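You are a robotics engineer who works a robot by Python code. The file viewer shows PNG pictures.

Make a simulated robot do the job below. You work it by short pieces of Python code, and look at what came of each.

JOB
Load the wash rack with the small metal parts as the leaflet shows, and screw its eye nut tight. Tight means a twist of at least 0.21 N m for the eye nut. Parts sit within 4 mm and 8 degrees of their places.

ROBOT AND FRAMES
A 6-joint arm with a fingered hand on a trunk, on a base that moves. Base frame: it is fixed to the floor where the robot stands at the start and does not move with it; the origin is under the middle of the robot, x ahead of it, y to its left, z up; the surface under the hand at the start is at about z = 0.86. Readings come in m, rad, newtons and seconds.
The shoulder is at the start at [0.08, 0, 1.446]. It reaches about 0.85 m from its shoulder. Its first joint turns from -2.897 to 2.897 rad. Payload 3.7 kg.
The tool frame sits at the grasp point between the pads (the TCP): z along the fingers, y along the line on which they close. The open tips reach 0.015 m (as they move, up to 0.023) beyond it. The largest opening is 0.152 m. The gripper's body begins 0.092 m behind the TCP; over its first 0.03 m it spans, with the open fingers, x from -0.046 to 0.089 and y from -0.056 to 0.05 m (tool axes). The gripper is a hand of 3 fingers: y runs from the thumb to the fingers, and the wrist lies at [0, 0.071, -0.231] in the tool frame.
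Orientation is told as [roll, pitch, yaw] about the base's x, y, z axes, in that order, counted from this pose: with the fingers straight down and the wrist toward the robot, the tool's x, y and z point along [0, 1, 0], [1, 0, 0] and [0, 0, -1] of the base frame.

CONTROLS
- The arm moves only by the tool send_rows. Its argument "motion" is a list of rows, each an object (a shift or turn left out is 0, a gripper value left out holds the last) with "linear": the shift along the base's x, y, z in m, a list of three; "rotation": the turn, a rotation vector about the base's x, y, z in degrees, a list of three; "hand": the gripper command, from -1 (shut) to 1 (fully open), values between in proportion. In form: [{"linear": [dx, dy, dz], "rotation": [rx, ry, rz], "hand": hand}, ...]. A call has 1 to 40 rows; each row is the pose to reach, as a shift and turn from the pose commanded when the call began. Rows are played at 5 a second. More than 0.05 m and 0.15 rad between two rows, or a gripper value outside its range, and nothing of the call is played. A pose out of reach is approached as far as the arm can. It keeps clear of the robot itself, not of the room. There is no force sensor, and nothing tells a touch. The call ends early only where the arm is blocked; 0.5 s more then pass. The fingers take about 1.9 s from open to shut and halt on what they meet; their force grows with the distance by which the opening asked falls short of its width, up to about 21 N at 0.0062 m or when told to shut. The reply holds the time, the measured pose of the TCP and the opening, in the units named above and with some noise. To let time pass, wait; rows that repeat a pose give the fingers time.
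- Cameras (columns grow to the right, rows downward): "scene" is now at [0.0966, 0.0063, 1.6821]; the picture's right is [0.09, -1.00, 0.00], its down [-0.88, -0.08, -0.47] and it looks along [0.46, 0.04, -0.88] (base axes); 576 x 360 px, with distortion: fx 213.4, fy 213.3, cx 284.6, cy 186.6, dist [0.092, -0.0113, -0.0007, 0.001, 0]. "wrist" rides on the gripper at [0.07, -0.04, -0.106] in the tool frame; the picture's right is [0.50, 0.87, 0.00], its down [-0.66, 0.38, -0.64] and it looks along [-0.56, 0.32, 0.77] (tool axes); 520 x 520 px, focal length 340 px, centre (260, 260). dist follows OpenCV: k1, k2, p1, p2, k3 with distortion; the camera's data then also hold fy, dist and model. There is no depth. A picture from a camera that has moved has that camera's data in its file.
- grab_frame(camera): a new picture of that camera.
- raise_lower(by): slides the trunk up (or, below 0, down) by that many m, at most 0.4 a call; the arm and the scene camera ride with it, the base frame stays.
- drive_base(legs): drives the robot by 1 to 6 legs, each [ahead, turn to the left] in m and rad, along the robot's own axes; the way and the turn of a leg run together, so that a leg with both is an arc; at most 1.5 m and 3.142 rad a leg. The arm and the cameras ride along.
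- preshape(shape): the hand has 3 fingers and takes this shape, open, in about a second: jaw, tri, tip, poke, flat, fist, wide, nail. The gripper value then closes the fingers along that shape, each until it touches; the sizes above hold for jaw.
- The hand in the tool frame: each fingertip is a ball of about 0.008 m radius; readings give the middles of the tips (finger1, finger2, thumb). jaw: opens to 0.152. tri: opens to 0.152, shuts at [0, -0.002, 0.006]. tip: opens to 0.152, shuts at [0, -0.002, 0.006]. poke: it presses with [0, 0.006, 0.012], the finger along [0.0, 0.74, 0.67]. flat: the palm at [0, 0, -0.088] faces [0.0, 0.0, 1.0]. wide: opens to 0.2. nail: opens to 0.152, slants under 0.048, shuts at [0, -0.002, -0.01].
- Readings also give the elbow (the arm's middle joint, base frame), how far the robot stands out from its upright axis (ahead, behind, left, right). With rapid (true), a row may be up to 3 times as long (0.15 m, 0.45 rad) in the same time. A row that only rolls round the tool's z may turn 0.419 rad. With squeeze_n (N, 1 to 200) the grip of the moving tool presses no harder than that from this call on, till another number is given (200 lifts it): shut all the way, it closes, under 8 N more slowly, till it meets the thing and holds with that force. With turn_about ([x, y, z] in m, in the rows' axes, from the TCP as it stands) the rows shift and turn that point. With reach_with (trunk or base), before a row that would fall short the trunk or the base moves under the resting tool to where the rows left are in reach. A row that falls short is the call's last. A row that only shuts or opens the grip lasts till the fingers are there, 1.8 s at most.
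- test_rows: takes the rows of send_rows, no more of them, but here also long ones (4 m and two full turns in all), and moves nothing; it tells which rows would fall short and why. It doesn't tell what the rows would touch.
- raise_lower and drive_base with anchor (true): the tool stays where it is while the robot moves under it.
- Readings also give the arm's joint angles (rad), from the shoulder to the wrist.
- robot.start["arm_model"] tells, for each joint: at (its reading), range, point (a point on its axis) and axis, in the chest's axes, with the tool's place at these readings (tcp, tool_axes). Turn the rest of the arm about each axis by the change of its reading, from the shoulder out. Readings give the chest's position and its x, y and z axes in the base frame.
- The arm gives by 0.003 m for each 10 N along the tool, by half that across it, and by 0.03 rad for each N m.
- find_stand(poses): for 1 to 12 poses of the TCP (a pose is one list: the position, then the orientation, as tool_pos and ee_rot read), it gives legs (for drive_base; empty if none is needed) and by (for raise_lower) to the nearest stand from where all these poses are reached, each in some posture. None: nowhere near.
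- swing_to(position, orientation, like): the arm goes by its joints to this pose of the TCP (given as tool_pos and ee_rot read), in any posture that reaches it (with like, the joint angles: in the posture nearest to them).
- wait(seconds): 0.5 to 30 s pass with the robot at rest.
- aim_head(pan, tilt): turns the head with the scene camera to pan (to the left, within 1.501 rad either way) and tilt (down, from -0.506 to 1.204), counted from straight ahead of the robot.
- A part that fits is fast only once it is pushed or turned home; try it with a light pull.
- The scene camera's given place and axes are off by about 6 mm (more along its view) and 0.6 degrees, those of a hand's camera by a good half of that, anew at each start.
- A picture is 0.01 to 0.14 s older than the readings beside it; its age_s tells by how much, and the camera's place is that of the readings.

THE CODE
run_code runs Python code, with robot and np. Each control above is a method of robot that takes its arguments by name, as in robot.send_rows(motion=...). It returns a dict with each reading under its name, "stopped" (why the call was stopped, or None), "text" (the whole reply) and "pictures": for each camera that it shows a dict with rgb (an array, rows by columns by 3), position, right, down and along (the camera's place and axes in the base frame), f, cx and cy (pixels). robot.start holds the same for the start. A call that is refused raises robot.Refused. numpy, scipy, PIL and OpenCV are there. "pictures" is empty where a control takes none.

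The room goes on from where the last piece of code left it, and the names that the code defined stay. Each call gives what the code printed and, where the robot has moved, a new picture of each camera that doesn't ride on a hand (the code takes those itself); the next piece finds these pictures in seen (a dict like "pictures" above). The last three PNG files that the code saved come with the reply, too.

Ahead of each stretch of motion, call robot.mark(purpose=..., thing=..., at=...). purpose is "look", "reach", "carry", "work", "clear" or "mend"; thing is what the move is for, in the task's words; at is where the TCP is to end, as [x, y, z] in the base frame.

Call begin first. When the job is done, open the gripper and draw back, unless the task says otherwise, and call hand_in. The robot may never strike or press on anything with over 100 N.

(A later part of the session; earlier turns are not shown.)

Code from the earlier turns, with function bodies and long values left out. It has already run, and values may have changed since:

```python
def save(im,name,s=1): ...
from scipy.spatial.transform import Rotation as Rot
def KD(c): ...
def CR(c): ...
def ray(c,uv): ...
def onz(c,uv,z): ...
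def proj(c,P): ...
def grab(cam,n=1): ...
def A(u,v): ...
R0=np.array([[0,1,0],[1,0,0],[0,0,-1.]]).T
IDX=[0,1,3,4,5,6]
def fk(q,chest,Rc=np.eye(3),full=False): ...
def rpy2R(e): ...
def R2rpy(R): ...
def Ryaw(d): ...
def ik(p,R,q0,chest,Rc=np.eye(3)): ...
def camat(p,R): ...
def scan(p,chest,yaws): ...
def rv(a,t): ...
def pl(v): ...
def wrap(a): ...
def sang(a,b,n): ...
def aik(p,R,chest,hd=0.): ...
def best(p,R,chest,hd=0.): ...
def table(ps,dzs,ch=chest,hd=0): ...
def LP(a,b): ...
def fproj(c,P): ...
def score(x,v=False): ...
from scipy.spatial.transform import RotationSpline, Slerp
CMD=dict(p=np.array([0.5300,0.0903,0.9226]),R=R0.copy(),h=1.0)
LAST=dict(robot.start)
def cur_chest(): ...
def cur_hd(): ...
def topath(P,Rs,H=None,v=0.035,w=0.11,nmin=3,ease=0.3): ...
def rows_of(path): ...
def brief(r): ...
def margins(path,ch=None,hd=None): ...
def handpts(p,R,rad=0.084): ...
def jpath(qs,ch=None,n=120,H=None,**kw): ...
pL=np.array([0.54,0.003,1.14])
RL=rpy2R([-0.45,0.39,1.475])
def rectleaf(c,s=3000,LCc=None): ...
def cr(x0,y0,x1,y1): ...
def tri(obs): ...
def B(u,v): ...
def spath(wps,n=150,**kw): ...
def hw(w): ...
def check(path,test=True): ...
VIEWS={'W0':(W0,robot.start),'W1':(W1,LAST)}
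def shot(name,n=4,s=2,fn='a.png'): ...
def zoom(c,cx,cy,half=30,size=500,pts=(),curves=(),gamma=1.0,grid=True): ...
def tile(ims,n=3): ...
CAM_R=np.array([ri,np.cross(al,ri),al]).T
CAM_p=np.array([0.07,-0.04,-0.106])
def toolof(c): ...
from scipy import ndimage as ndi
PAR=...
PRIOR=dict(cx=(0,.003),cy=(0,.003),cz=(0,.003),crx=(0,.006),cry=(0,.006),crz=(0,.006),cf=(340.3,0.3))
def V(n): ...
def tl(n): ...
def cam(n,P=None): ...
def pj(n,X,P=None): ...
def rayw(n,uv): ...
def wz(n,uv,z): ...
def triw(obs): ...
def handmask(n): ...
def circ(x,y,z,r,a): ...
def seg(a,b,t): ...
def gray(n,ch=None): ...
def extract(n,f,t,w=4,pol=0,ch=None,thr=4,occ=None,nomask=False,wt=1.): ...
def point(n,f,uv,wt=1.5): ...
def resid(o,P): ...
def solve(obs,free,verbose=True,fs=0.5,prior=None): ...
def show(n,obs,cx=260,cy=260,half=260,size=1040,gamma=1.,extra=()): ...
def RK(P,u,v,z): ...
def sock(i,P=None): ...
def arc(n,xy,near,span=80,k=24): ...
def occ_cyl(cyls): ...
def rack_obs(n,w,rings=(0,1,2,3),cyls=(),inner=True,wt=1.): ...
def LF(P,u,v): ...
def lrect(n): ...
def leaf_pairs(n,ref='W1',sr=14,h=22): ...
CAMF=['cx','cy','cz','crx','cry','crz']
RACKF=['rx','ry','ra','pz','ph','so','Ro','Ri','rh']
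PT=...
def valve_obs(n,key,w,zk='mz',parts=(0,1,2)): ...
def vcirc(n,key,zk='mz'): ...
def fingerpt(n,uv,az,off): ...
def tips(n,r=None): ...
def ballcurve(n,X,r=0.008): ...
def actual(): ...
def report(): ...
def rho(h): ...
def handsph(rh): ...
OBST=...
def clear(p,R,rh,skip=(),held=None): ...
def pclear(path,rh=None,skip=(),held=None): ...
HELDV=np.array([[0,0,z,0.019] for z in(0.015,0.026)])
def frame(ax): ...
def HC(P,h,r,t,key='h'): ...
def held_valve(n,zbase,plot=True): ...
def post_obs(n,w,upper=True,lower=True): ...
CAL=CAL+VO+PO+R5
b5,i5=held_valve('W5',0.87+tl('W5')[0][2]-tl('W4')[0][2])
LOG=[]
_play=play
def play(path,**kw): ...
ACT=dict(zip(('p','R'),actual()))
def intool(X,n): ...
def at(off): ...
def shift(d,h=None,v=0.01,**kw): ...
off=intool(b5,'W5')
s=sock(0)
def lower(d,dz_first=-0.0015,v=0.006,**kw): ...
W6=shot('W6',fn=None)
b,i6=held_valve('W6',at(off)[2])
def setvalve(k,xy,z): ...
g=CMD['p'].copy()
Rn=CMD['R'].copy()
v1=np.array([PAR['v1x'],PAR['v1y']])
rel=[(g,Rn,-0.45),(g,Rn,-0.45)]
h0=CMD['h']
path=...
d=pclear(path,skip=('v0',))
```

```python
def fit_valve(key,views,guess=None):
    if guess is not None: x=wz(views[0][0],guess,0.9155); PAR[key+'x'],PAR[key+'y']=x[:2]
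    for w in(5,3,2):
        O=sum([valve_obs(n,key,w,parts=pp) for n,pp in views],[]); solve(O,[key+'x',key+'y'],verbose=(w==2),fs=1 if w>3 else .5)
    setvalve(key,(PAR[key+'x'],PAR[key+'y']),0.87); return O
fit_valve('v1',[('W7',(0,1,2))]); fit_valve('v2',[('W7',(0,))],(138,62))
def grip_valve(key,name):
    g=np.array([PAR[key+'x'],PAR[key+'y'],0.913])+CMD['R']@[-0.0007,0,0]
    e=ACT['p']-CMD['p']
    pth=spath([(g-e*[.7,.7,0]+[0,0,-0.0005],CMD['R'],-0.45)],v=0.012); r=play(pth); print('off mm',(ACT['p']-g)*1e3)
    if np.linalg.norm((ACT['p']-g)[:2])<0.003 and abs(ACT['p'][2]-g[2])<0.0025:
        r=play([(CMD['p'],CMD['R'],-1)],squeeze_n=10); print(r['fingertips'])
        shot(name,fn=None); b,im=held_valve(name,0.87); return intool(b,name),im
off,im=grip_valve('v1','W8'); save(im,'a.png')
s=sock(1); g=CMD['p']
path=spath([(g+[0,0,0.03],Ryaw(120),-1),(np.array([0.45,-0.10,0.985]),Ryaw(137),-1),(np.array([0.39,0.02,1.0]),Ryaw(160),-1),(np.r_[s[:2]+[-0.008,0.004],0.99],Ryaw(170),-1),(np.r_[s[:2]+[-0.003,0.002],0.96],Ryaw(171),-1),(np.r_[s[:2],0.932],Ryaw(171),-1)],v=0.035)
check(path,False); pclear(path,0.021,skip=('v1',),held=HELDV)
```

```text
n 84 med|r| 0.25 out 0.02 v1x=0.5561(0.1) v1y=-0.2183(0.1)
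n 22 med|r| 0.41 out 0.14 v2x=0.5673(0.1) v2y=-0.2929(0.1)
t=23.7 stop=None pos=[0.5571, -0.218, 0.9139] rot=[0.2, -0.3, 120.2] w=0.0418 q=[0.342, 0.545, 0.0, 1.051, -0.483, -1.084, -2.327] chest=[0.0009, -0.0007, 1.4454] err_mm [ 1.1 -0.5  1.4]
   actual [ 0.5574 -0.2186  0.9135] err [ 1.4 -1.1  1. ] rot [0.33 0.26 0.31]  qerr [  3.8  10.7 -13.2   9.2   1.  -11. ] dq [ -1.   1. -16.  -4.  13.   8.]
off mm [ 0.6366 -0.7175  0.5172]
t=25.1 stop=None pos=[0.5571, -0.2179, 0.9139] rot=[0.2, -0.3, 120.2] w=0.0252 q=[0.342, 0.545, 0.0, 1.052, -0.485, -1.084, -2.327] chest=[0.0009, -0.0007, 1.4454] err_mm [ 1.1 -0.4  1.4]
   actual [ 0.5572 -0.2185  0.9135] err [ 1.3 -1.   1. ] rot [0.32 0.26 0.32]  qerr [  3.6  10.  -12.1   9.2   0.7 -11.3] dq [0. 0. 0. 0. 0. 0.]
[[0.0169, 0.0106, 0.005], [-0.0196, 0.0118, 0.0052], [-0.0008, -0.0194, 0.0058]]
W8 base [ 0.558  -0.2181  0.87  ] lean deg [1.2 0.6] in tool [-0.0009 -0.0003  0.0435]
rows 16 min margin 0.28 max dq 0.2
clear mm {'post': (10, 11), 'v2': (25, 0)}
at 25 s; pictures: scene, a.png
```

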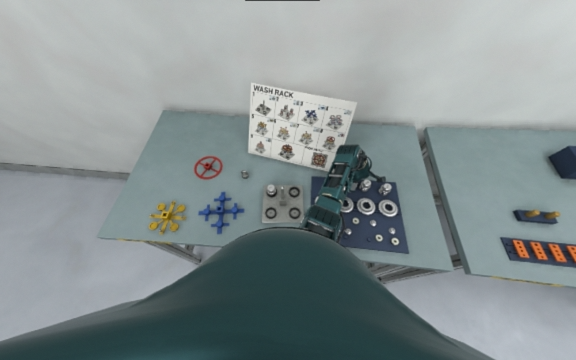

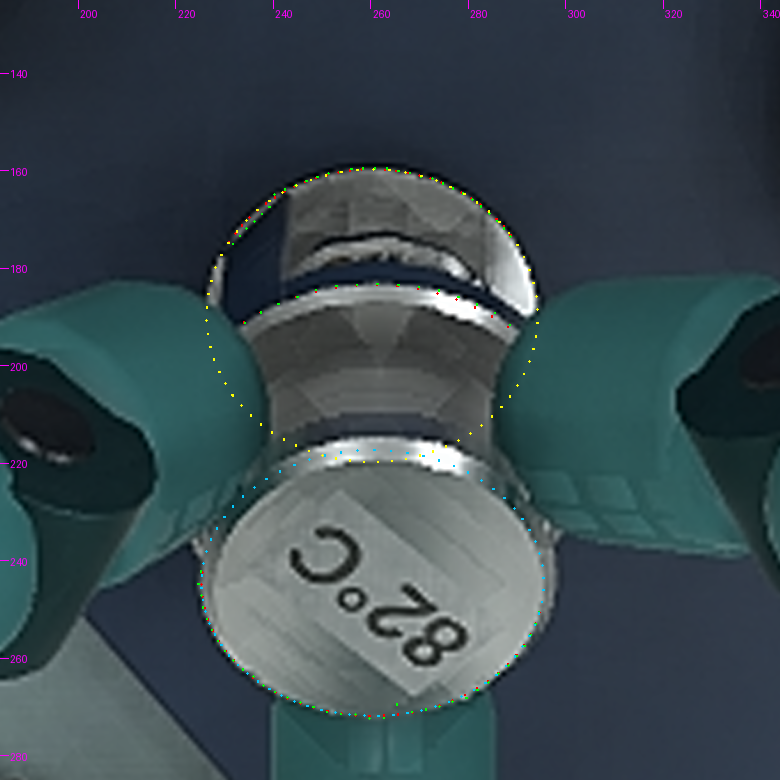

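```python
def topath(P,Rs,H=None,v=0.035,w=0.11,nmin=2,acc=0.012):
    "dense path -> rows, with limits on speed, turn rate and acceleration (per row)"
    P=np.array(P); Rr=Rot.from_matrix(np.array(Rs)); dP=np.diff(P,axis=0); dl=np.linalg.norm(dP,axis=1); da=(Rr[1:]*Rr[:-1].inv()).magnitude()
    ds=np.maximum(dl,da*v/w)+1e-7; s=np.r_[0,np.cumsum(ds)]
    T=dP/ds[:,None]; k=np.r_[0,np.linalg.norm(np.diff(T,axis=0),axis=1)/((ds[1:]+ds[:-1])/2),0]; k=ndi.uniform_filter1d(k,5)
    vm=np.clip(np.sqrt(acc/(k+1e-6)),min(v,0.012),v); vm[0]=vm[-1]=0.002
    for i in range(1,len(s)): vm[i]=min(vm[i],np.sqrt(vm[i-1]**2+2*acc*ds[i-1]))
    for i in range(len(s)-2,-1,-1): vm[i]=min(vm[i],np.sqrt(vm[i+1]**2+2*acc*ds[i]))
    tt=np.r_[0,np.cumsum(ds/((vm[1:]+vm[:-1])/2))]; n=max(nmin,int(np.ceil(tt[-1])))
    si=np.clip(np.interp(np.linspace(0,tt[-1],n+1)[1:],tt,s),0,s[-1])
    Pi=np.array([np.interp(si,s,P[:,k]) for k in range(3)]).T; Ri=Slerp(s,Rr)(si).as_matrix()
    Hi=np.interp(si,s,H) if H is not None else np.full(n,CMD['h'])
    return list(zip(Pi,Ri,Hi))
def lagged(path):
    p,R=CMD['p'].copy(),CMD['R'].copy(); out=[]
    for q,Q,h in list(path)+[path[-1]]*2:
        p=p+0.6*(q-p); R=Rot.from_rotvec(0.6*Rot.from_matrix(Q@R.T).as_rotvec()).as_matrix()@R; out.append((p,R,h))
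    return out
def safe(path,rh=None,skip=(),held=None,need=0.006,test=False):
    m=check(path,test); d=min(pclear(path,rh,skip,held),pclear(lagged(path),rh,skip,held)); ok=m>0.02 and d>need
    if not ok: print('NOT SAFE')
    return ok
path=spath([(g+[0,0,0.03],Ryaw(120),-1),(np.array([0.45,-0.10,0.985]),Ryaw(137),-1),(np.array([0.385,0.02,1.0]),Ryaw(160),-1),(np.r_[s[:2]+[-0.012,0.008],0.99],Ryaw(171),-1),(np.r_[s[:2]+[-0.004,0.003],0.96],Ryaw(171),-1),(np.r_[s[:2],0.9305],Ryaw(171),-1)],v=0.035)
def over_socket(name,i):
    shot(name,fn=None); b,im=held_valve(name,at(off)[2]); p=tl(name)[0]
    O=rack_obs(name,3,cyls=[(p[0],p[1],0.02,b[2],b[2]+0.046)]+[(*OBST[k][0][:2],0.02,0.87,0.918) for k in('v0','v1','v2','v3')])
    O+=post_obs(name,3); old={k:PAR[k] for k in('rx','ry','ra')}
    solve(O,['rx','ry','ra']); s=sock(i); print('socket by this view',s); PAR.update(old); print('model',sock(i))
    save(tile([im,show(name,O,size=780)],2),'a.png'); return intool(b,name),O
if safe(path,0.021,skip=('v1',),held=HELDV):
    robot.mark(purpose='carry',thing='second valve (small metal part)',at=[float(s[0]),float(s[1]),0.915])
    r=play(path); off2,O9=over_socket('W9',1); print(off,off2,(at(off2)-s)*1e3)
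```

```text
rows 19 min margin 0.28 max dq 0.18
clear mm {'post': (13, 18), 'v2': (25, 0)}
clear mm {'post': (12, 13), 'v2': (24, 0)}
t=29.4 stop=None pos=[0.4117, 0.0896, 0.9299] rot=[0.2, -0.2, 171.0] w=0.0259 q=[-0.368, -0.031, 0.0, 1.953, -0.34, -1.314, -2.634] chest=[0.0009, -0.0006, 1.4454] err_mm [-0.5  0.4 -0.6]
   actual [0.412  0.0901 0.9302] err [-0.2  0.9 -0.3] rot [-0.08  0.3   0.03]  qerr [-2.7  4.1 -4.1 -0.2 -5.9  0.2] dq [  3.  -4. -26.  -1.  30.   8.]
W9 base [0.4126 0.0913 0.8867] lean deg [-0.3  1. ] in tool [-0.0014 -0.0006  0.0435]
n 143 med|r| 0.23 out 0.08 rx=0.4642(0.0) ry=0.0460(0.0) ra=0.0883(1.7)
socket by this view [0.4121 0.0896 0.8714]
model [0.4122 0.0892 0.8714]
[-0.0009 -0.0003  0.0435] [-0.0014 -0.0006  0.0435] [ 0.3686  2.1068 15.3311]
at 29 s; pictures: scene, a.png
```

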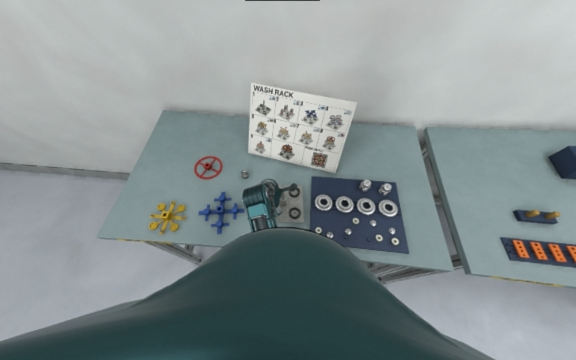

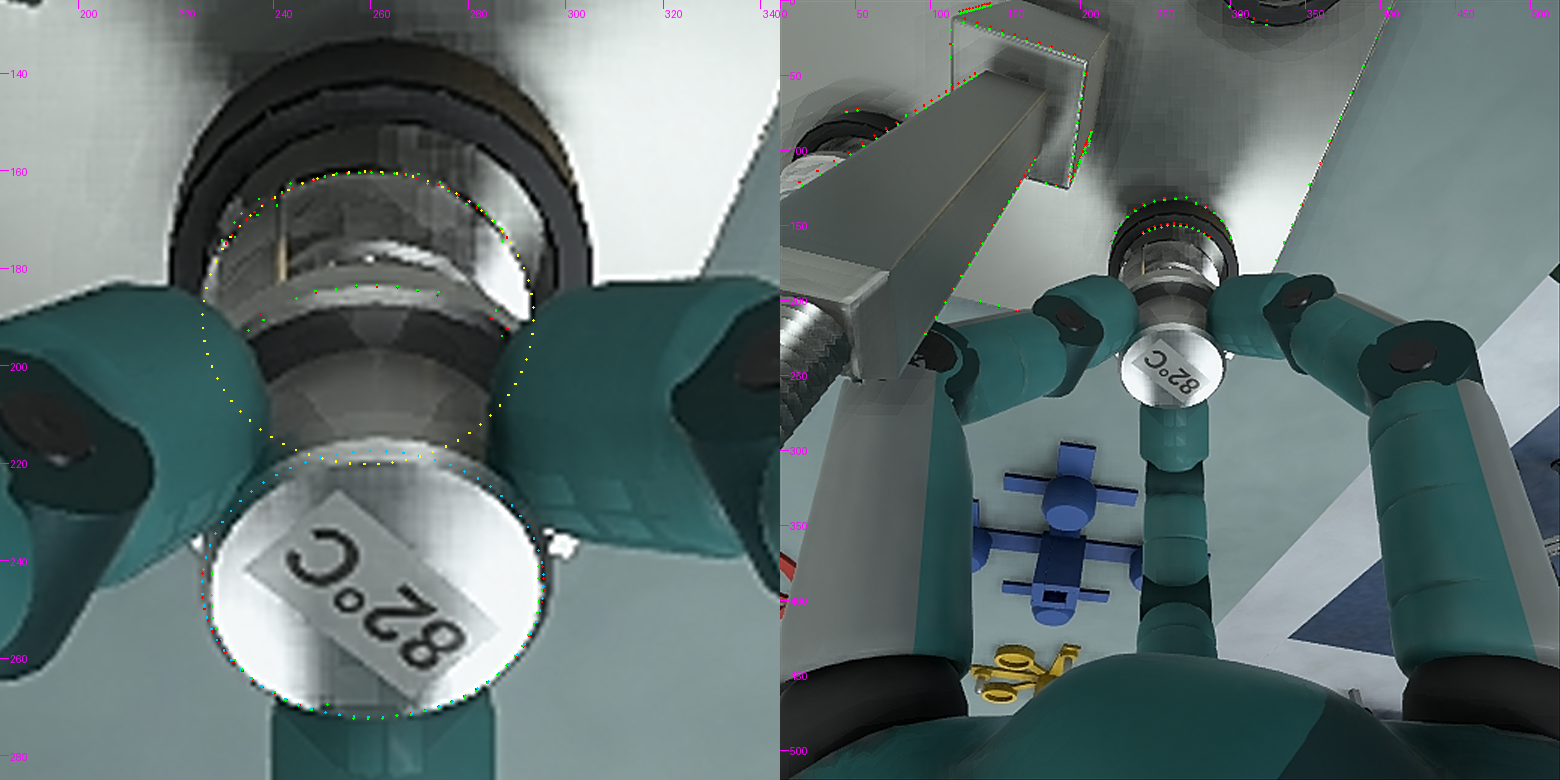

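```python
def insert(off,tgt,zhold,tol=0.0007,extra=-0.0008,maxit=3,v=0.006):
    tgt=np.array(tgt,float)
    for it in range(maxit):
        e=tgt-at(off)
        if np.linalg.norm(e[:2])<tol*1.4 and it==0 and at(off)[2]-zhold<0.004: break
        if np.linalg.norm(e[:2])<tol and it>0: break
        dz=min(0,zhold-at(off)[2]); shift(np.r_[e[:2],dz]); print('  part-target mm',((at(off)-tgt)*1e3).round(1))
    e=tgt-at(off)
    if np.linalg.norm(e[:2])>1.6*tol: print('NOT CENTRED'); return False
    lower(e+[0,0,extra],v=v); print('  part-target mm',((at(off)-tgt)*1e3).round(1)); return True
CAL+=O9; off=(off+off2)/2
insert(off,[0.41215,0.0894,PAR['pz']],0.885)
W10=shot('W10',fn=None); save(zoom(W10,264,205,80,780),'a.png')
```

```text
t=30.0 stop=None pos=[0.4127, 0.0896, 0.9282] rot=[0.2, -0.2, 171.0] w=0.0258 q=[-0.365, -0.033, 0.0, 1.95, -0.339, -1.309, -2.635] chest=[0.0009, -0.0006, 1.4454] err_mm [ 0.8  2.1 -0.6]
   actual [0.4116 0.0884 0.9287] err [-0.3  1.  -0. ] rot [-0.15  0.28 -0.05]  qerr [-4.4  4.  -3.2 -3.2 -7.5  2.5] dq [ 3. -2. -1.  1.  4. -1.]
  part-target mm [-0.1 -0.  13.8]
t=31.2 stop=None pos=[0.4113, 0.0878, 0.9242] rot=[0.1, 0.6, 171.1] w=0.0273 q=[-0.363, -0.038, 0.0, 1.927, -0.344, -1.272, -2.625] chest=[-0.0041, -0.0006, 1.447] err_mm [-0.8  0.3 10.1]
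   actual [0.4112 0.0879 0.9233] err [-0.8  0.4  9.2] rot [ 0.02 -0.4   0.02]  qerr [ -4.   -1.9  35.6  -1.  -26.4  -6.7] dq [  0.  -2. -15.  -2.  16.   6.]
  part-target mm [ 0.  -0.4  8.4]
at 31 s; pictures: scene, a.png
```

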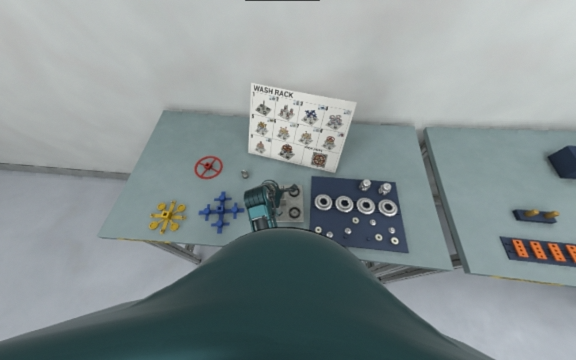

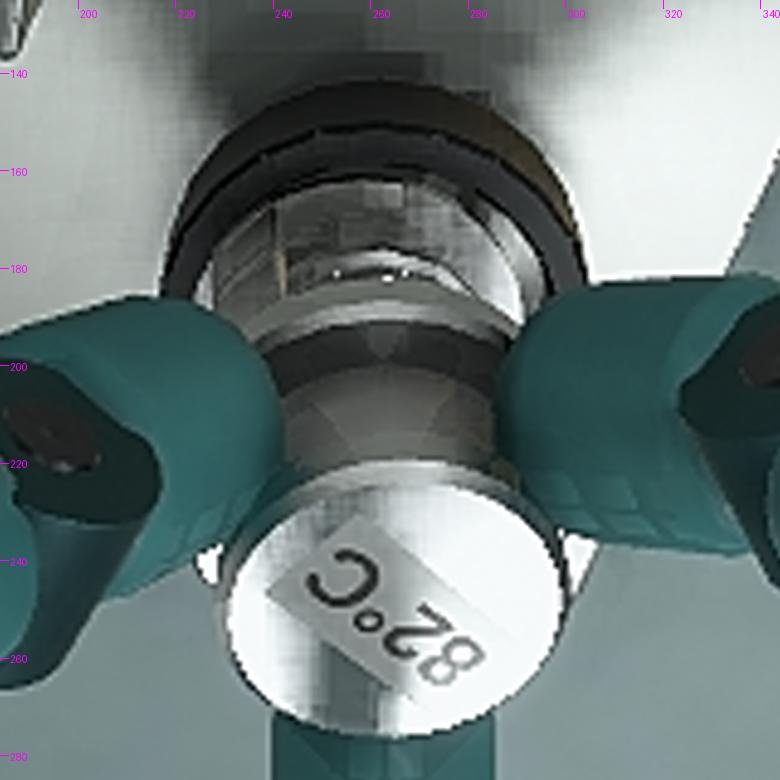

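```python
robot.mark(purpose='mend',thing='second valve (small metal part)',at=[0.412,0.089,0.929])
shift(np.array([0,0,0.0145]),v=0.008)
W11=shot('W11',fn=None); print(LAST['fingertips'])
save(tile([zoom(V('W9'),262,205,80,780),zoom(W11,262,205,80,780)],2),'a.png')
```

```text
t=32.2 stop=None pos=[0.4118, 0.0871, 0.9291] rot=[0.2, -0.2, 171.1] w=0.026 q=[-0.36, -0.035, 0.0, 1.953, -0.335, -1.306, -2.642] chest=[0.0004, 0.0007, 1.4462] err_mm [-0.3 -0.4  0.5]
   actual [0.4117 0.0866 0.9295] err [-0.4 -0.9  0.8] rot [ 0.03  0.3  -0.06]  qerr [ 4.2  2.   2.5  4.6 -8.  -5.2] dq [  0.   3.  14.   2. -16.  -6.]
[[0.0165, 0.0098, 0.0065], [-0.0192, 0.0105, 0.0057], [-0.0007, -0.0204, 0.0052]]
at 32 s; pictures: scene, a.png
```

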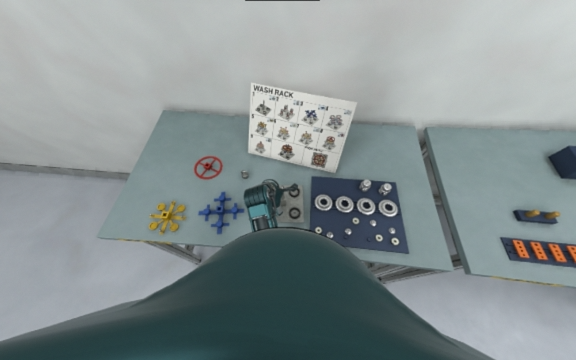

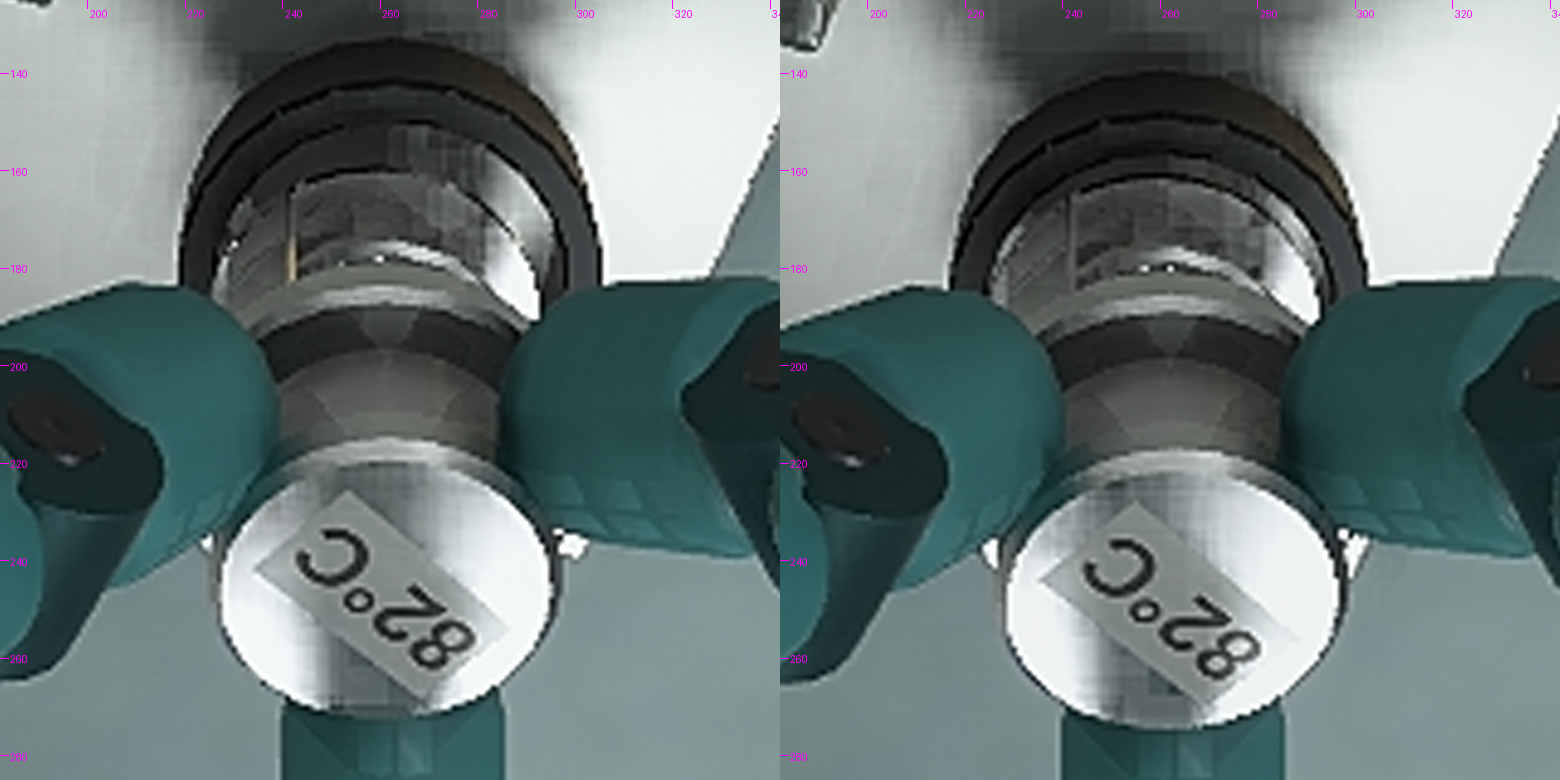

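```python
zb=at(off)[2]+0.001
b11,im=held_valve('W11',zb); print(intool(b11,'W11'),off, (b11-sock(1))*1e3)
a=np.linspace(0,6.28,120); s=sock(1)
def ringc(n,i=1): s=sock(i); return pj(n,circ(s[0],s[1],PAR['pz']+PAR['rh'],PAR['Ri'],a))
save(tile([zoom(W11,260,178,45,780,gamma=.7),zoom(W11,260,178,45,780,gamma=.7,curves=[ringc('W11'),pj('W11',HC(PAR,0.002,PAR['vr3'],a))]),
 zoom(V('W8'),260,178,45,780,gamma=.5),zoom(V('W0'),158,398,25,780,gamma=.5)],2),'a.png')
```

```text
W11 base [0.413  0.0884 0.887 ] lean deg [-2.7  0.2] in tool [-0.002  -0.0013  0.0425]
[-0.002  -0.0013  0.0425] [-0.0011 -0.0005  0.0435] [ 0.7991 -0.8072 15.5725]
at 32 s; pictures: a.png
```

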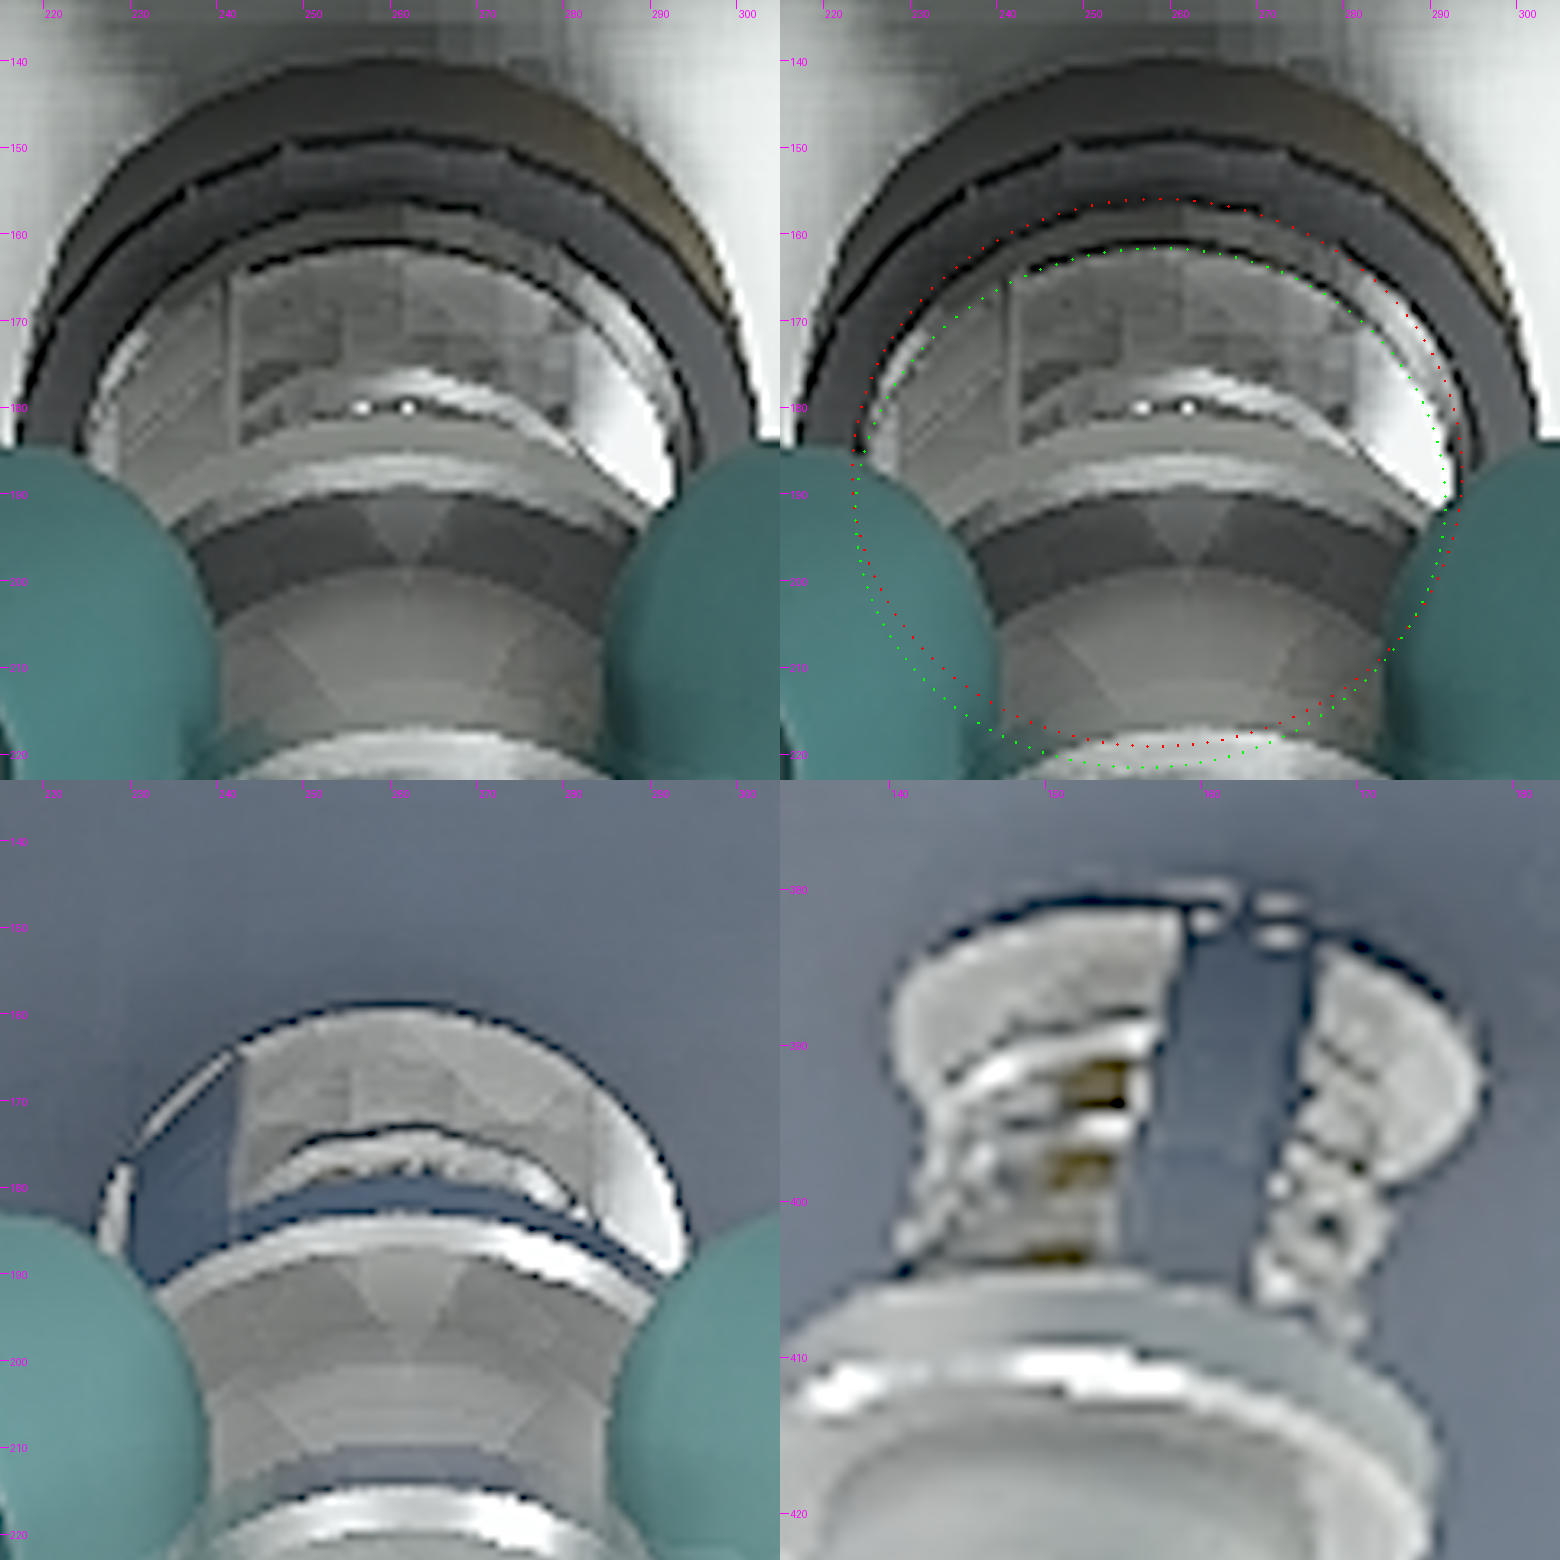

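```python
def rack_here(name,cyls=(),w=3,free=('rx','ry','ra'),rings=(0,1,2,3),keep=False):
    old={k:PAR[k] for k in free}
    for ww in(w,2):
        O=rack_obs(name,ww,rings=rings,cyls=list(cyls)+[(*OBST[k][0][:2],0.02,0.87,0.918) for k in('v0','v1','v2','v3')])+post_obs(name,ww)
        solve(O,list(free),verbose=ww==2)
    out=[sock(i) for i in range(4)]
    if not keep: PAR.update(old)
    return out,O
p=tl('W11')[0]; ss,O=rack_here('W11',[(p[0],p[1],0.02,0.887,0.93)]); print(ss[1])
rgt=cam('W11')[1][:,0]
off=intool(b11+0.0003*rgt,'W11'); tgt=ss[1]+0.0002*rgt
e=tgt-at(off); print(e*1e3)
shift(np.r_[e[:2],-0.002]); print((at(off)-tgt)*1e3)
```

```text
n 141 med|r| 0.3 out 0.05 rx=0.4639(0.0) ry=0.0454(0.1) ra=0.0890(1.7)
[0.4118 0.089  0.8714]
[ -1.1394   0.6147 -15.5734]
t=33.0 stop=None pos=[0.4112, 0.0897, 0.9271] rot=[0.2, -0.2, 171.1] w=0.026 q=[-0.367, -0.037, 0.0, 1.95, -0.34, -1.304, -2.632] chest=[0.0005, 0.0009, 1.4463] err_mm [0.3 1.6 0.5]
   actual [0.4124 0.0891 0.9277] err [1.5 1.  1.1] rot [-0.07  0.21  0.04]  qerr [-1.3  8.3 -3.9  0.5 -7.9 -2.2] dq [-2. -2. -2. -1.  3.  3.]
[ 1.9368  1.8747 13.7939]
at 33 s; pictures: scene
```

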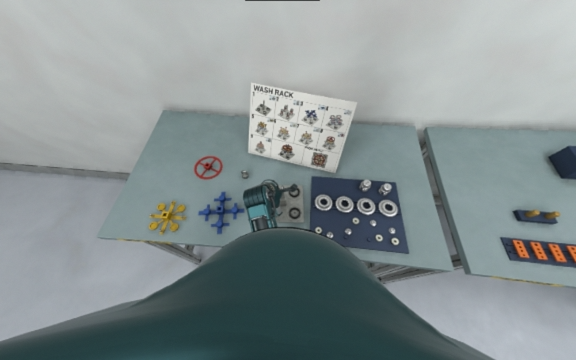

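```python
W12=shot('W12',fn=None); p=tl('W12')[0]
for n in('W9','W10','W11','W12'):
    p=tl(n)[0]; ss,O=rack_here(n,[(p[0],p[1],0.02,0.885,0.93)],w=5,free=('rx','ry')); r=VIEWS[n][1]
    pf,_=fk(np.array(r['joint angles']),np.array(r['chest position']))
    print(n,'socket',ss[1],'cam tool',p,'implied true tool',p-(ss[1]-sock(1)),'reading',r['tool_pos'],'fk',pf,'cmd',V(n)['cmd']['p'],r['robot x, y, heading'],r['chest axes'])
b12,im=held_valve('W12',at(off)[2]); print((b12-ss[1])*1e3)
save(tile([zoom(W11,260,178,45,780,gamma=.7),zoom(W12,260,178,45,780,gamma=.7)],2),'a.png')
```

```text
n 134 med|r| 0.23 out 0.04 rx=0.4641(0.0) ry=0.0460(0.0)
W9 socket [0.4121 0.0896 0.8714] cam tool [0.412  0.0901 0.9302] implied true tool [0.4121 0.0897 0.9302] reading [0.4117, 0.0896, 0.9299] fk [0.4129 0.0894 0.9295] cmd [0.4122 0.0892 0.9305] [-0.001, -0.0004, 0.003] [[1.0, 0.0, -0.0001], [0.0, 1.0, 0.0], [0.0001, 0.0, 1.0]]
n 140 med|r| 0.25 out 0.01 rx=0.4638(0.0) ry=0.0455(0.0)
W10 socket [0.4118 0.0892 0.8714] cam tool [0.4112 0.0879 0.9233] implied true tool [0.4117 0.088  0.9233] reading [0.4113, 0.0878, 0.9242] fk [0.4101 0.0879 0.9231] cmd [0.4121 0.0875 0.9141] [-0.0011, -0.0004, 0.003] [[1.0, 0.0, 0.0027], [0.0, 1.0, 0.0005], [-0.0027, -0.0005, 1.0]]
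n 140 med|r| 0.3 out 0.01 rx=0.4638(0.0) ry=0.0454(0.1)
W11 socket [0.4119 0.0891 0.8714] cam tool [0.4117 0.0866 0.9295] implied true tool [0.4121 0.0867 0.9295] reading [0.4118, 0.0871, 0.9291] fk [0.4124 0.0883 0.9293] cmd [0.4121 0.0875 0.9286] [-0.0009, -0.0004, 0.003] [[1.0, -0.0001, 0.0001], [0.0001, 1.0, 0.0001], [-0.0001, -0.0001, 1.0]]
n 138 med|r| 0.21 out 0.03 rx=0.4657(0.0) ry=0.0461(0.0)
W12 socket [0.4137 0.0897 0.8714] cam tool [0.4124 0.0891 0.9277] implied true tool [0.411  0.0887 0.9277] reading [0.4112, 0.0897, 0.9271] fk [0.4114 0.0902 0.928 ] cmd [0.4109 0.0881 0.9266] [-0.001, -0.0004, 0.003] [[1.0, 0.0, 0.0], [0.0, 1.0, -0.0001], [0.0, 0.0001, 1.0]]
W12 base [0.4138 0.0909 0.8852] lean deg [-2.7  0.3] in tool [-0.002  -0.0012  0.0425]
[ 0.0875  1.2166 13.7957]
at 33 s; pictures: a.png
```

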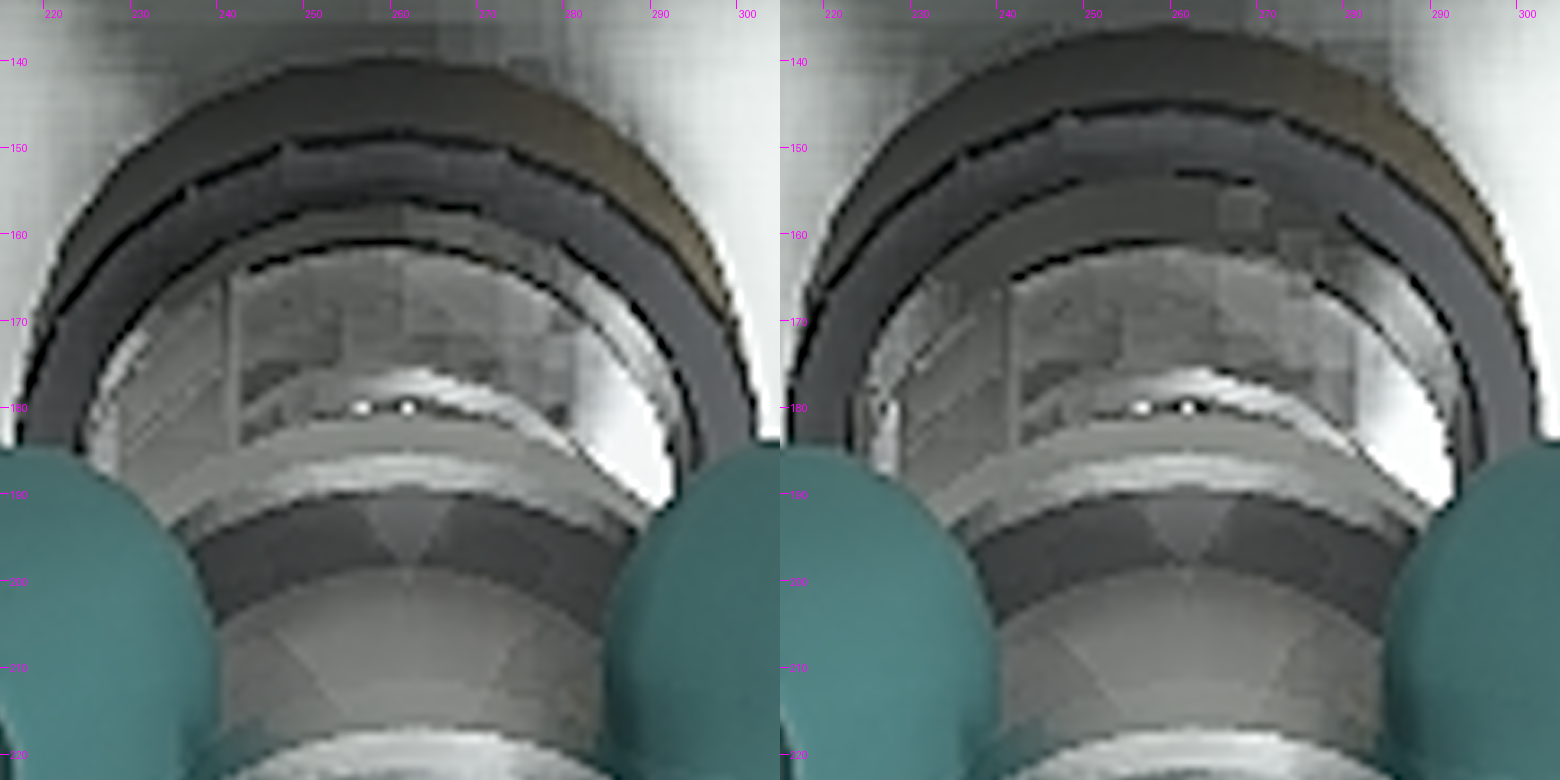

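```python
BI=np.array([-0.0009,-0.0007,-0.0005]); BR=rv([0,0,1],np.radians(-0.12))@rv([1,0,0],np.radians(-0.08))
V('W0')['cmd']=dict(p=np.array([0.5300,0.0903,0.9226])+BI,R=BR@R0); V('W1')['cmd']=dict(p=pL+BI,R=BR@RL)
for n in('W2','W3'): V(n)['cmd']=dict(p=V(n)['cmd']['p']+BI,R=BR@V(n)['cmd']['R'])
def dR(A_,B_): return Rot.from_matrix(A_@B_.T).as_rotvec()
D=[]
for n,(c,r) in VIEWS.items():
    p,R=toolof(c); pf,Rf=fk(np.array(r['joint angles']),np.array(r['chest position'])); k=c['cmd']
    row=np.r_[p-k['p'],dR(R,k['R']),np.array(r['tool_pos'])-k['p'],dR(rpy2R(r['ee_rot']),k['R']),pf-k['p'],dR(Rf,k['R'])]*1e3; D.append(row)
    print(f'{n:4s}',' | '.join(' '.join(f'{x:5.1f}' for x in row[i:i+6]) for i in(0,6,12)))
D=np.array(D)[[n!='W10' for n in VIEWS]]
print('mean',D.mean(0).round(1)); print('sd',D.std(0).round(1)); print('cam-read',(D[:,:6]-D[:,6:12]).std(0).round(1),'cam-fk',(D[:,:6]-D[:,12:]).std(0).round(1),'read-fk',(D[:,6:12]-D[:,12:]).std(0).round(1))
```

```text
W0     0.0   0.0  -0.0  -0.0   0.0   1.0 |   1.0   1.0   0.7   2.4   4.0   3.1 |   1.0   0.5   0.3   1.3  -0.1   2.7
W1     0.4  -0.4   2.2   4.8  -3.1   3.8 |  -0.3   1.2   2.3   3.1  -3.0   5.2 |   0.9   0.1   0.7   3.5  -1.6   4.7
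W2    -0.5   0.0  -0.6   2.2  -1.9  -0.5 |   0.1  -0.6   0.2   2.8  -0.4  -0.3 |   0.3  -0.5  -1.3   2.2  -1.1  -2.2
W3    -1.0  -0.0   1.5   1.9  -1.2  -1.2 |  -1.5   0.9   0.6   0.0   0.4  -1.3 |  -0.2   0.4   0.3   0.7  -0.6  -1.1
W4     0.6   0.4  -0.3   1.7  -0.9   3.8 |  -0.3   1.5  -0.4  -0.9  -0.5   4.6 |   0.5  -0.2  -0.4  -0.5  -1.1   4.6
W5     0.9  -0.7   0.7   6.6  -3.2   2.8 |   1.3  -0.3  -1.1   2.8   0.3   2.5 |   1.9  -1.4  -0.9   3.5  -2.5  -0.7
W6    -0.3   0.1   2.0   4.0  -0.6   1.2 |  -0.1  -0.8   0.7   2.1   0.9   2.5 |   1.1  -0.2   0.6   4.9  -0.7   2.1
W7     1.1  -0.6   0.5   6.0   4.5   6.5 |   2.0  -0.4   0.6   4.3   2.5   3.6 |   2.3  -0.3  -0.7   6.2   3.4   5.0
W8     1.3  -1.0   1.0   5.6   4.5   5.6 |   1.1  -0.4   1.4   2.8   5.1   3.6 |   1.9  -0.9   0.2   3.5   4.2   6.6
W9    -0.2   0.9  -0.3  -1.4   5.3   0.6 |  -0.5   0.4  -0.6  -2.5   3.4  -0.5 |   0.7   0.2  -1.0  -1.8   4.5  -0.3
W10   -0.8   0.4   9.2   0.4  -6.9   0.4 |  -0.8   0.3  10.1  -2.5  -9.7   1.5 |  -1.9   0.4   9.0  -1.6  -5.5  -0.2
W11   -0.4  -0.9   0.8   0.5   5.2  -1.1 |  -0.3  -0.4   0.5  -2.3   4.4   1.5 |   0.4   0.8   0.6  -2.0   3.4   2.0
W12    1.5   1.0   1.1  -1.3   3.6   0.7 |   0.3   1.6   0.5  -2.3   4.4   1.5 |   0.5   2.1   1.4  -1.4   3.5   0.3
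mean [ 0.3 -0.1  0.7  2.6  1.   1.9  0.2  0.3  0.4  1.   1.8  2.2  0.9  0.  -0.   1.7  0.9  2. ]
sd [0.8 0.6 0.9 2.7 3.2 2.5 0.9 0.8 0.9 2.4 2.4 2.  0.7 0.8 0.8 2.6 2.5 2.7]
cam-read [0.7 0.7 0.7 1.6 1.8 1.6] cam-fk [0.6 0.7 0.6 1.3 0.8 1.7] read-fk [0.4 0.8 0.7 1.  1.5 1.5]
at 33 s; pictures: none, as the robot has not moved
```

```python
def fuse(c,r,cmd=None):
    p1,R1=toolof(c); p2,R2=np.array(r['tool_pos']),rpy2R(r['ee_rot'])
    Rc=np.array(r['chest axes']).T; u,_,vt=np.linalg.svd(Rc); p3,R3=fk(np.array(r['joint angles']),np.array(r['chest position']),u@vt)
    p3=p3-(u@vt)@[0.0006,0,-0.0005]
    p=0.37*p1+0.37*p2+0.26*p3; R=Rot.from_rotvec(0.33*dR(R2,R1)+0.33*dR(R3,R1)).as_matrix()@R1
    if cmd is not None:
        e=cmd['p']+[0.0002,0.0001,0.0005]-p
        if np.linalg.norm(e)<0.003: p=p+0.15*e
    return p,R
VK=['_x','_y','_z','_a','_b','_c']
def addview(n):
    c,r=VIEWS[n]; c['tp'],c['tR']=fuse(c,r,c.get('cmd'))
    for k in VK: PAR[n+k]=0.; PRIOR[n+k]=(0,0.0003 if k in VK[:3] else 0.0008)
def vfree(n): return [n+k for k in VK]
def rod(v):
    t=np.sqrt(v@v); K=np.array([[0,-v[2],v[1]],[v[2],0,-v[0]],[-v[1],v[0],0]])
    return np.eye(3)+K+K@K/2 if t<1e-4 else np.eye(3)+np.sin(t)/t*K+(1-np.cos(t))/t/t*K@K
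def tl(n,P=None):
    P=PAR if P is None else P; c=V(n)
    return c['tp']+[P[n+'_x'],P[n+'_y'],P[n+'_z']], rod(np.array([P[n+'_a'],P[n+'_b'],P[n+'_c']]))@c['tR']
_cc={}
def cam(n,P=None):
    P=PAR if P is None else P; key=(n,id(V(n)['tp']))+tuple(P[k] for k in CAMF)+tuple(P[n+k] for k in VK)
    if key not in _cc:
        if len(_cc)>20000: _cc.clear()
        p,R=tl(n,P); _cc[key]=(p+R@(CAM_p+[P['cx'],P['cy'],P['cz']]), R@rod(np.array([P['crx'],P['cry'],P['crz']]))@CAM_R)
    return _cc[key]
def shot(name,n=4,s=2,fn='a.png'):
    c=grab('wrist',n); VIEWS[name]=(c,dict(LAST)); c['cmd']=dict(CMD); addview(name)
    if fn: save(c['rgb'],fn,s)
    return c
def actual(): return fuse(robot.grab_frame(camera='wrist')['pictures']['wrist'],LAST,CMD)
def play(path,**kw):
    r=_play(path,**kw); p,R=actual(); ACT.update(p=p,R=R)
    print('   fused',p,'err',((p-CMD['p'])*1e3).round(1),'rot',np.degrees(dR(R,CMD['R'])).round(2)); return r
for n in VIEWS: addview(n)
def valvecyls(): return [(*OBST[k][0][:2],0.02,0.87,0.918) for k in('v0','v1','v2','v3')]
def heldc(n): p=tl(n)[0]; return [(p[0],p[1],0.02,p[2]-0.043,p[2]+0.004)]
import time; t0=time.time()
for w in(3,2):
    LO=[leaf_pairs(n) for n in('W0','W2','W3','W4','W7')]
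    CAL=sum([rack_obs(n,w) for n in('W0','W1','W2','W3')],[])+LO+PT+post_obs('W0',w,upper=False)+post_obs('W2',w,upper=False)
    for n in('W5','W6','W9','W11','W12'): CAL+=rack_obs(n,w,cyls=heldc(n)+([(*sock(0)[:2],0.02,0.87,0.918)] if n not in('W5','W6') else []))+post_obs(n,w)
    CAL+=valve_obs('W2','v0',w)+valve_obs('W3','v0',w)+valve_obs('W0','v0',w,parts=(0,1))+valve_obs('W3','v1',w,parts=(0,))+valve_obs('W4','v1',w,parts=(0,))+valve_obs('W2','v1',w,parts=(0,))+valve_obs('W7','v1',w)
    CV=['W0','W1','W2','W3','W4','W5','W6','W7','W9','W11','W12']
    solve(CAL,CAMF+RACKF+['Lx','La','Lt','mx','my','v0x','v0y','v1x','v1y','vz1','vz2','vr1','vr2','vr3','b1','b2','z1']+sum([vfree(n) for n in CV],[]),verbose=False)
    r=np.concatenate([resid(o,PAR) for o in CAL if len(o['t'])]); print(np.median(np.abs(r)),time.time()-t0)
print({k:round(PAR[k],4) for k in CAMF+RACKF+['mz','vz1','vz2','vr1','vr2','vr3','b1','b2','z1','v0x','v0y','v1x','v1y']})
for n in CV: print(n,(np.array([PAR[k] for k in vfree(n)])*1e3).round(1),'true-cmd',((tl(n)[0]-V(n)['cmd']['p'])*1e3).round(1))
for n,z in(('W9',0.8867),('W11',0.887),('W12',0.8852)):
    b,im=held_valve(n,tl(n)[0][2]-(0.0435 if n=='W9' else 0.0425)); print((b-sock(1))*1e3)
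```

```text
0.14303142217717144 23.05416965484619
0.141935764787164 39.00418043136597
{'cx': 0.0019, 'cy': -0.0036, 'cz': -0.0043, 'crx': -0.0058, 'cry': -0.0009, 'crz': 0.002, 'rx': 0.4643, 'ry': 0.0457, 'ra': 0.0876, 'pz': 0.8704, 'ph': 0.0843, 'so': 0.0481, 'Ro': 0.0224, 'Ri': 0.0182, 'rh': 0.0116, 'mz': 0.87, 'vz1': 0.0444, 'vz2': 0.0267, 'vr1': 0.0145, 'vr2': 0.0187, 'vr3': 0.0174, 'b1': 0.0128, 'b2': 0.006, 'z1': 0.924, 'v0x': 0.554, 'v0y': -0.1426, 'v1x': 0.5562, 'v1y': -0.2186}
W0 [-0.1 -0.   0.2 -0.7 -0.3  0.2] true-cmd [0.3 0.4 0.6]
W1 [ 0.1  0.1  0.2  0.3 -0.4 -0.2] true-cmd [0.2 0.4 2. ]
W2 [-0.2  0.2 -0.1 -0.4  0.5  0.7] true-cmd [-0.3 -0.1 -0.4]
W3 [ 0.2 -0.   0.3  0.5 -0.5 -0.3] true-cmd [-0.8  0.4  1.2]
W4 [-0.3  0.  -0.1  0.2 -0.1  0.1] true-cmd [-0.2  0.6 -0.3]
W5 [ 0.1  0.1 -0.2  0.2  0.1 -0. ] true-cmd [ 1.1 -0.6 -0.4]
W6 [ 0.4  0.  -0.1  0.2  0.2  0. ] true-cmd [ 0.4 -0.2  1. ]
W7 [-0.  -0.  -0.1 -0.4  0.3 -0.3] true-cmd [ 1.3 -0.4  0.2]
W9 [ 0.2  0.4  0.  -0.2  0.1  0.3] true-cmd [-0.   0.8 -0.3]
W11 [ 0.2 -0.3 -0.1 -0.3 -0.6  0. ] true-cmd [ 0.  -0.6  0.7]
W12 [-0.5 -0.4  0.2 -0.4 -0.3 -0.3] true-cmd [0.1 0.9 1.1]
W9 base [0.4134 0.0911 0.8867] lean deg [-1.6  0.5] in tool [-0.0013 -0.0012  0.0435]
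[ 1.2668  1.6615 16.3348]
W11 base [0.4136 0.0884 0.8868] lean deg [-2.1  0.5] in tool [-0.0017 -0.0014  0.0425]
[ 1.421  -1.0264 16.4362]
W12 base [0.4124 0.0904 0.8853] lean deg [-1.7  0.5] in tool [-0.0017 -0.0012  0.0425]
[ 0.2306  0.9862 14.9117]
at 33 s; pictures: none, as the robot has not moved
```

```python
NV=[13]
def newshot(**kw):
    n=f'W{NV[0]}'; NV[0]+=1; shot(n,**dict(dict(fn=None),**kw)); return n
def loc_rack(n,cyls=(),extra=lambda n,w:[],ws=(4,2),verbose=True,upper=True,lower=True,rings=(0,1,2,3)):
    for w in ws:
        O=rack_obs(n,w,rings=rings,cyls=list(cyls)+valvecyls())+post_obs(n,w,upper,lower)+extra(n,w)
        r=solve(O,vfree(n),verbose=False)
    if verbose: print(n,'n',len(r),'med',np.median(np.abs(r)).round(2),'corr',(np.array([PAR[k] for k in vfree(n)])*1e3).round(1),'true-cmd',((tl(n)[0]-V(n)['cmd']['p'])*1e3).round(1))
    return O
def valve_err(i,depth):
    n=newshot(); O=loc_rack(n,heldc(n)); b,_=held_valve(n,tl(n)[0][2]-depth); e=b-sock(i); print('foot-socket mm',(e*1e3).round(2))
    a=np.linspace(0,6.28,120); s=sock(i)
    im=tile([zoom(V(n),260,178,50,700,gamma=.7),zoom(V(n),260,178,50,700,gamma=.7,curves=[pj(n,circ(s[0],s[1],PAR['pz']+PAR['rh'],PAR['Ri'],a)),pj(n,HC(PAR,0.002,PAR['vr3'],a))])],2)
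    return e,im
shift(np.array([-0.0002,-0.0009,-0.001]))
e,im=valve_err(1,0.0425); save(im,'a.png')
```

```text
t=33.9 stop=None pos=[0.4112, 0.088, 0.9274] rot=[0.2, -0.2, 171.1] w=0.0255 q=[-0.363, -0.038, 0.0, 1.95, -0.339, -1.302, -2.635] chest=[0.0006, 0.0008, 1.4463] err_mm [0.5 0.8 1.8]
   fused [0.4108 0.0879 0.9273] err [0.1 0.6 1.7] rot [-0.11  0.21  0.02]
W13 n 137 med 0.16 corr [0.4 0.1 0.2 0.1 0.2 0.1] true-cmd [0.5 0.8 1.9]
W13 base [0.4126 0.0893 0.885 ] lean deg [-2.   0.8] in tool [-0.0016 -0.0013  0.0425]
foot-socket mm [ 0.45 -0.15 14.64]
at 34 s; pictures: scene, a.png
```

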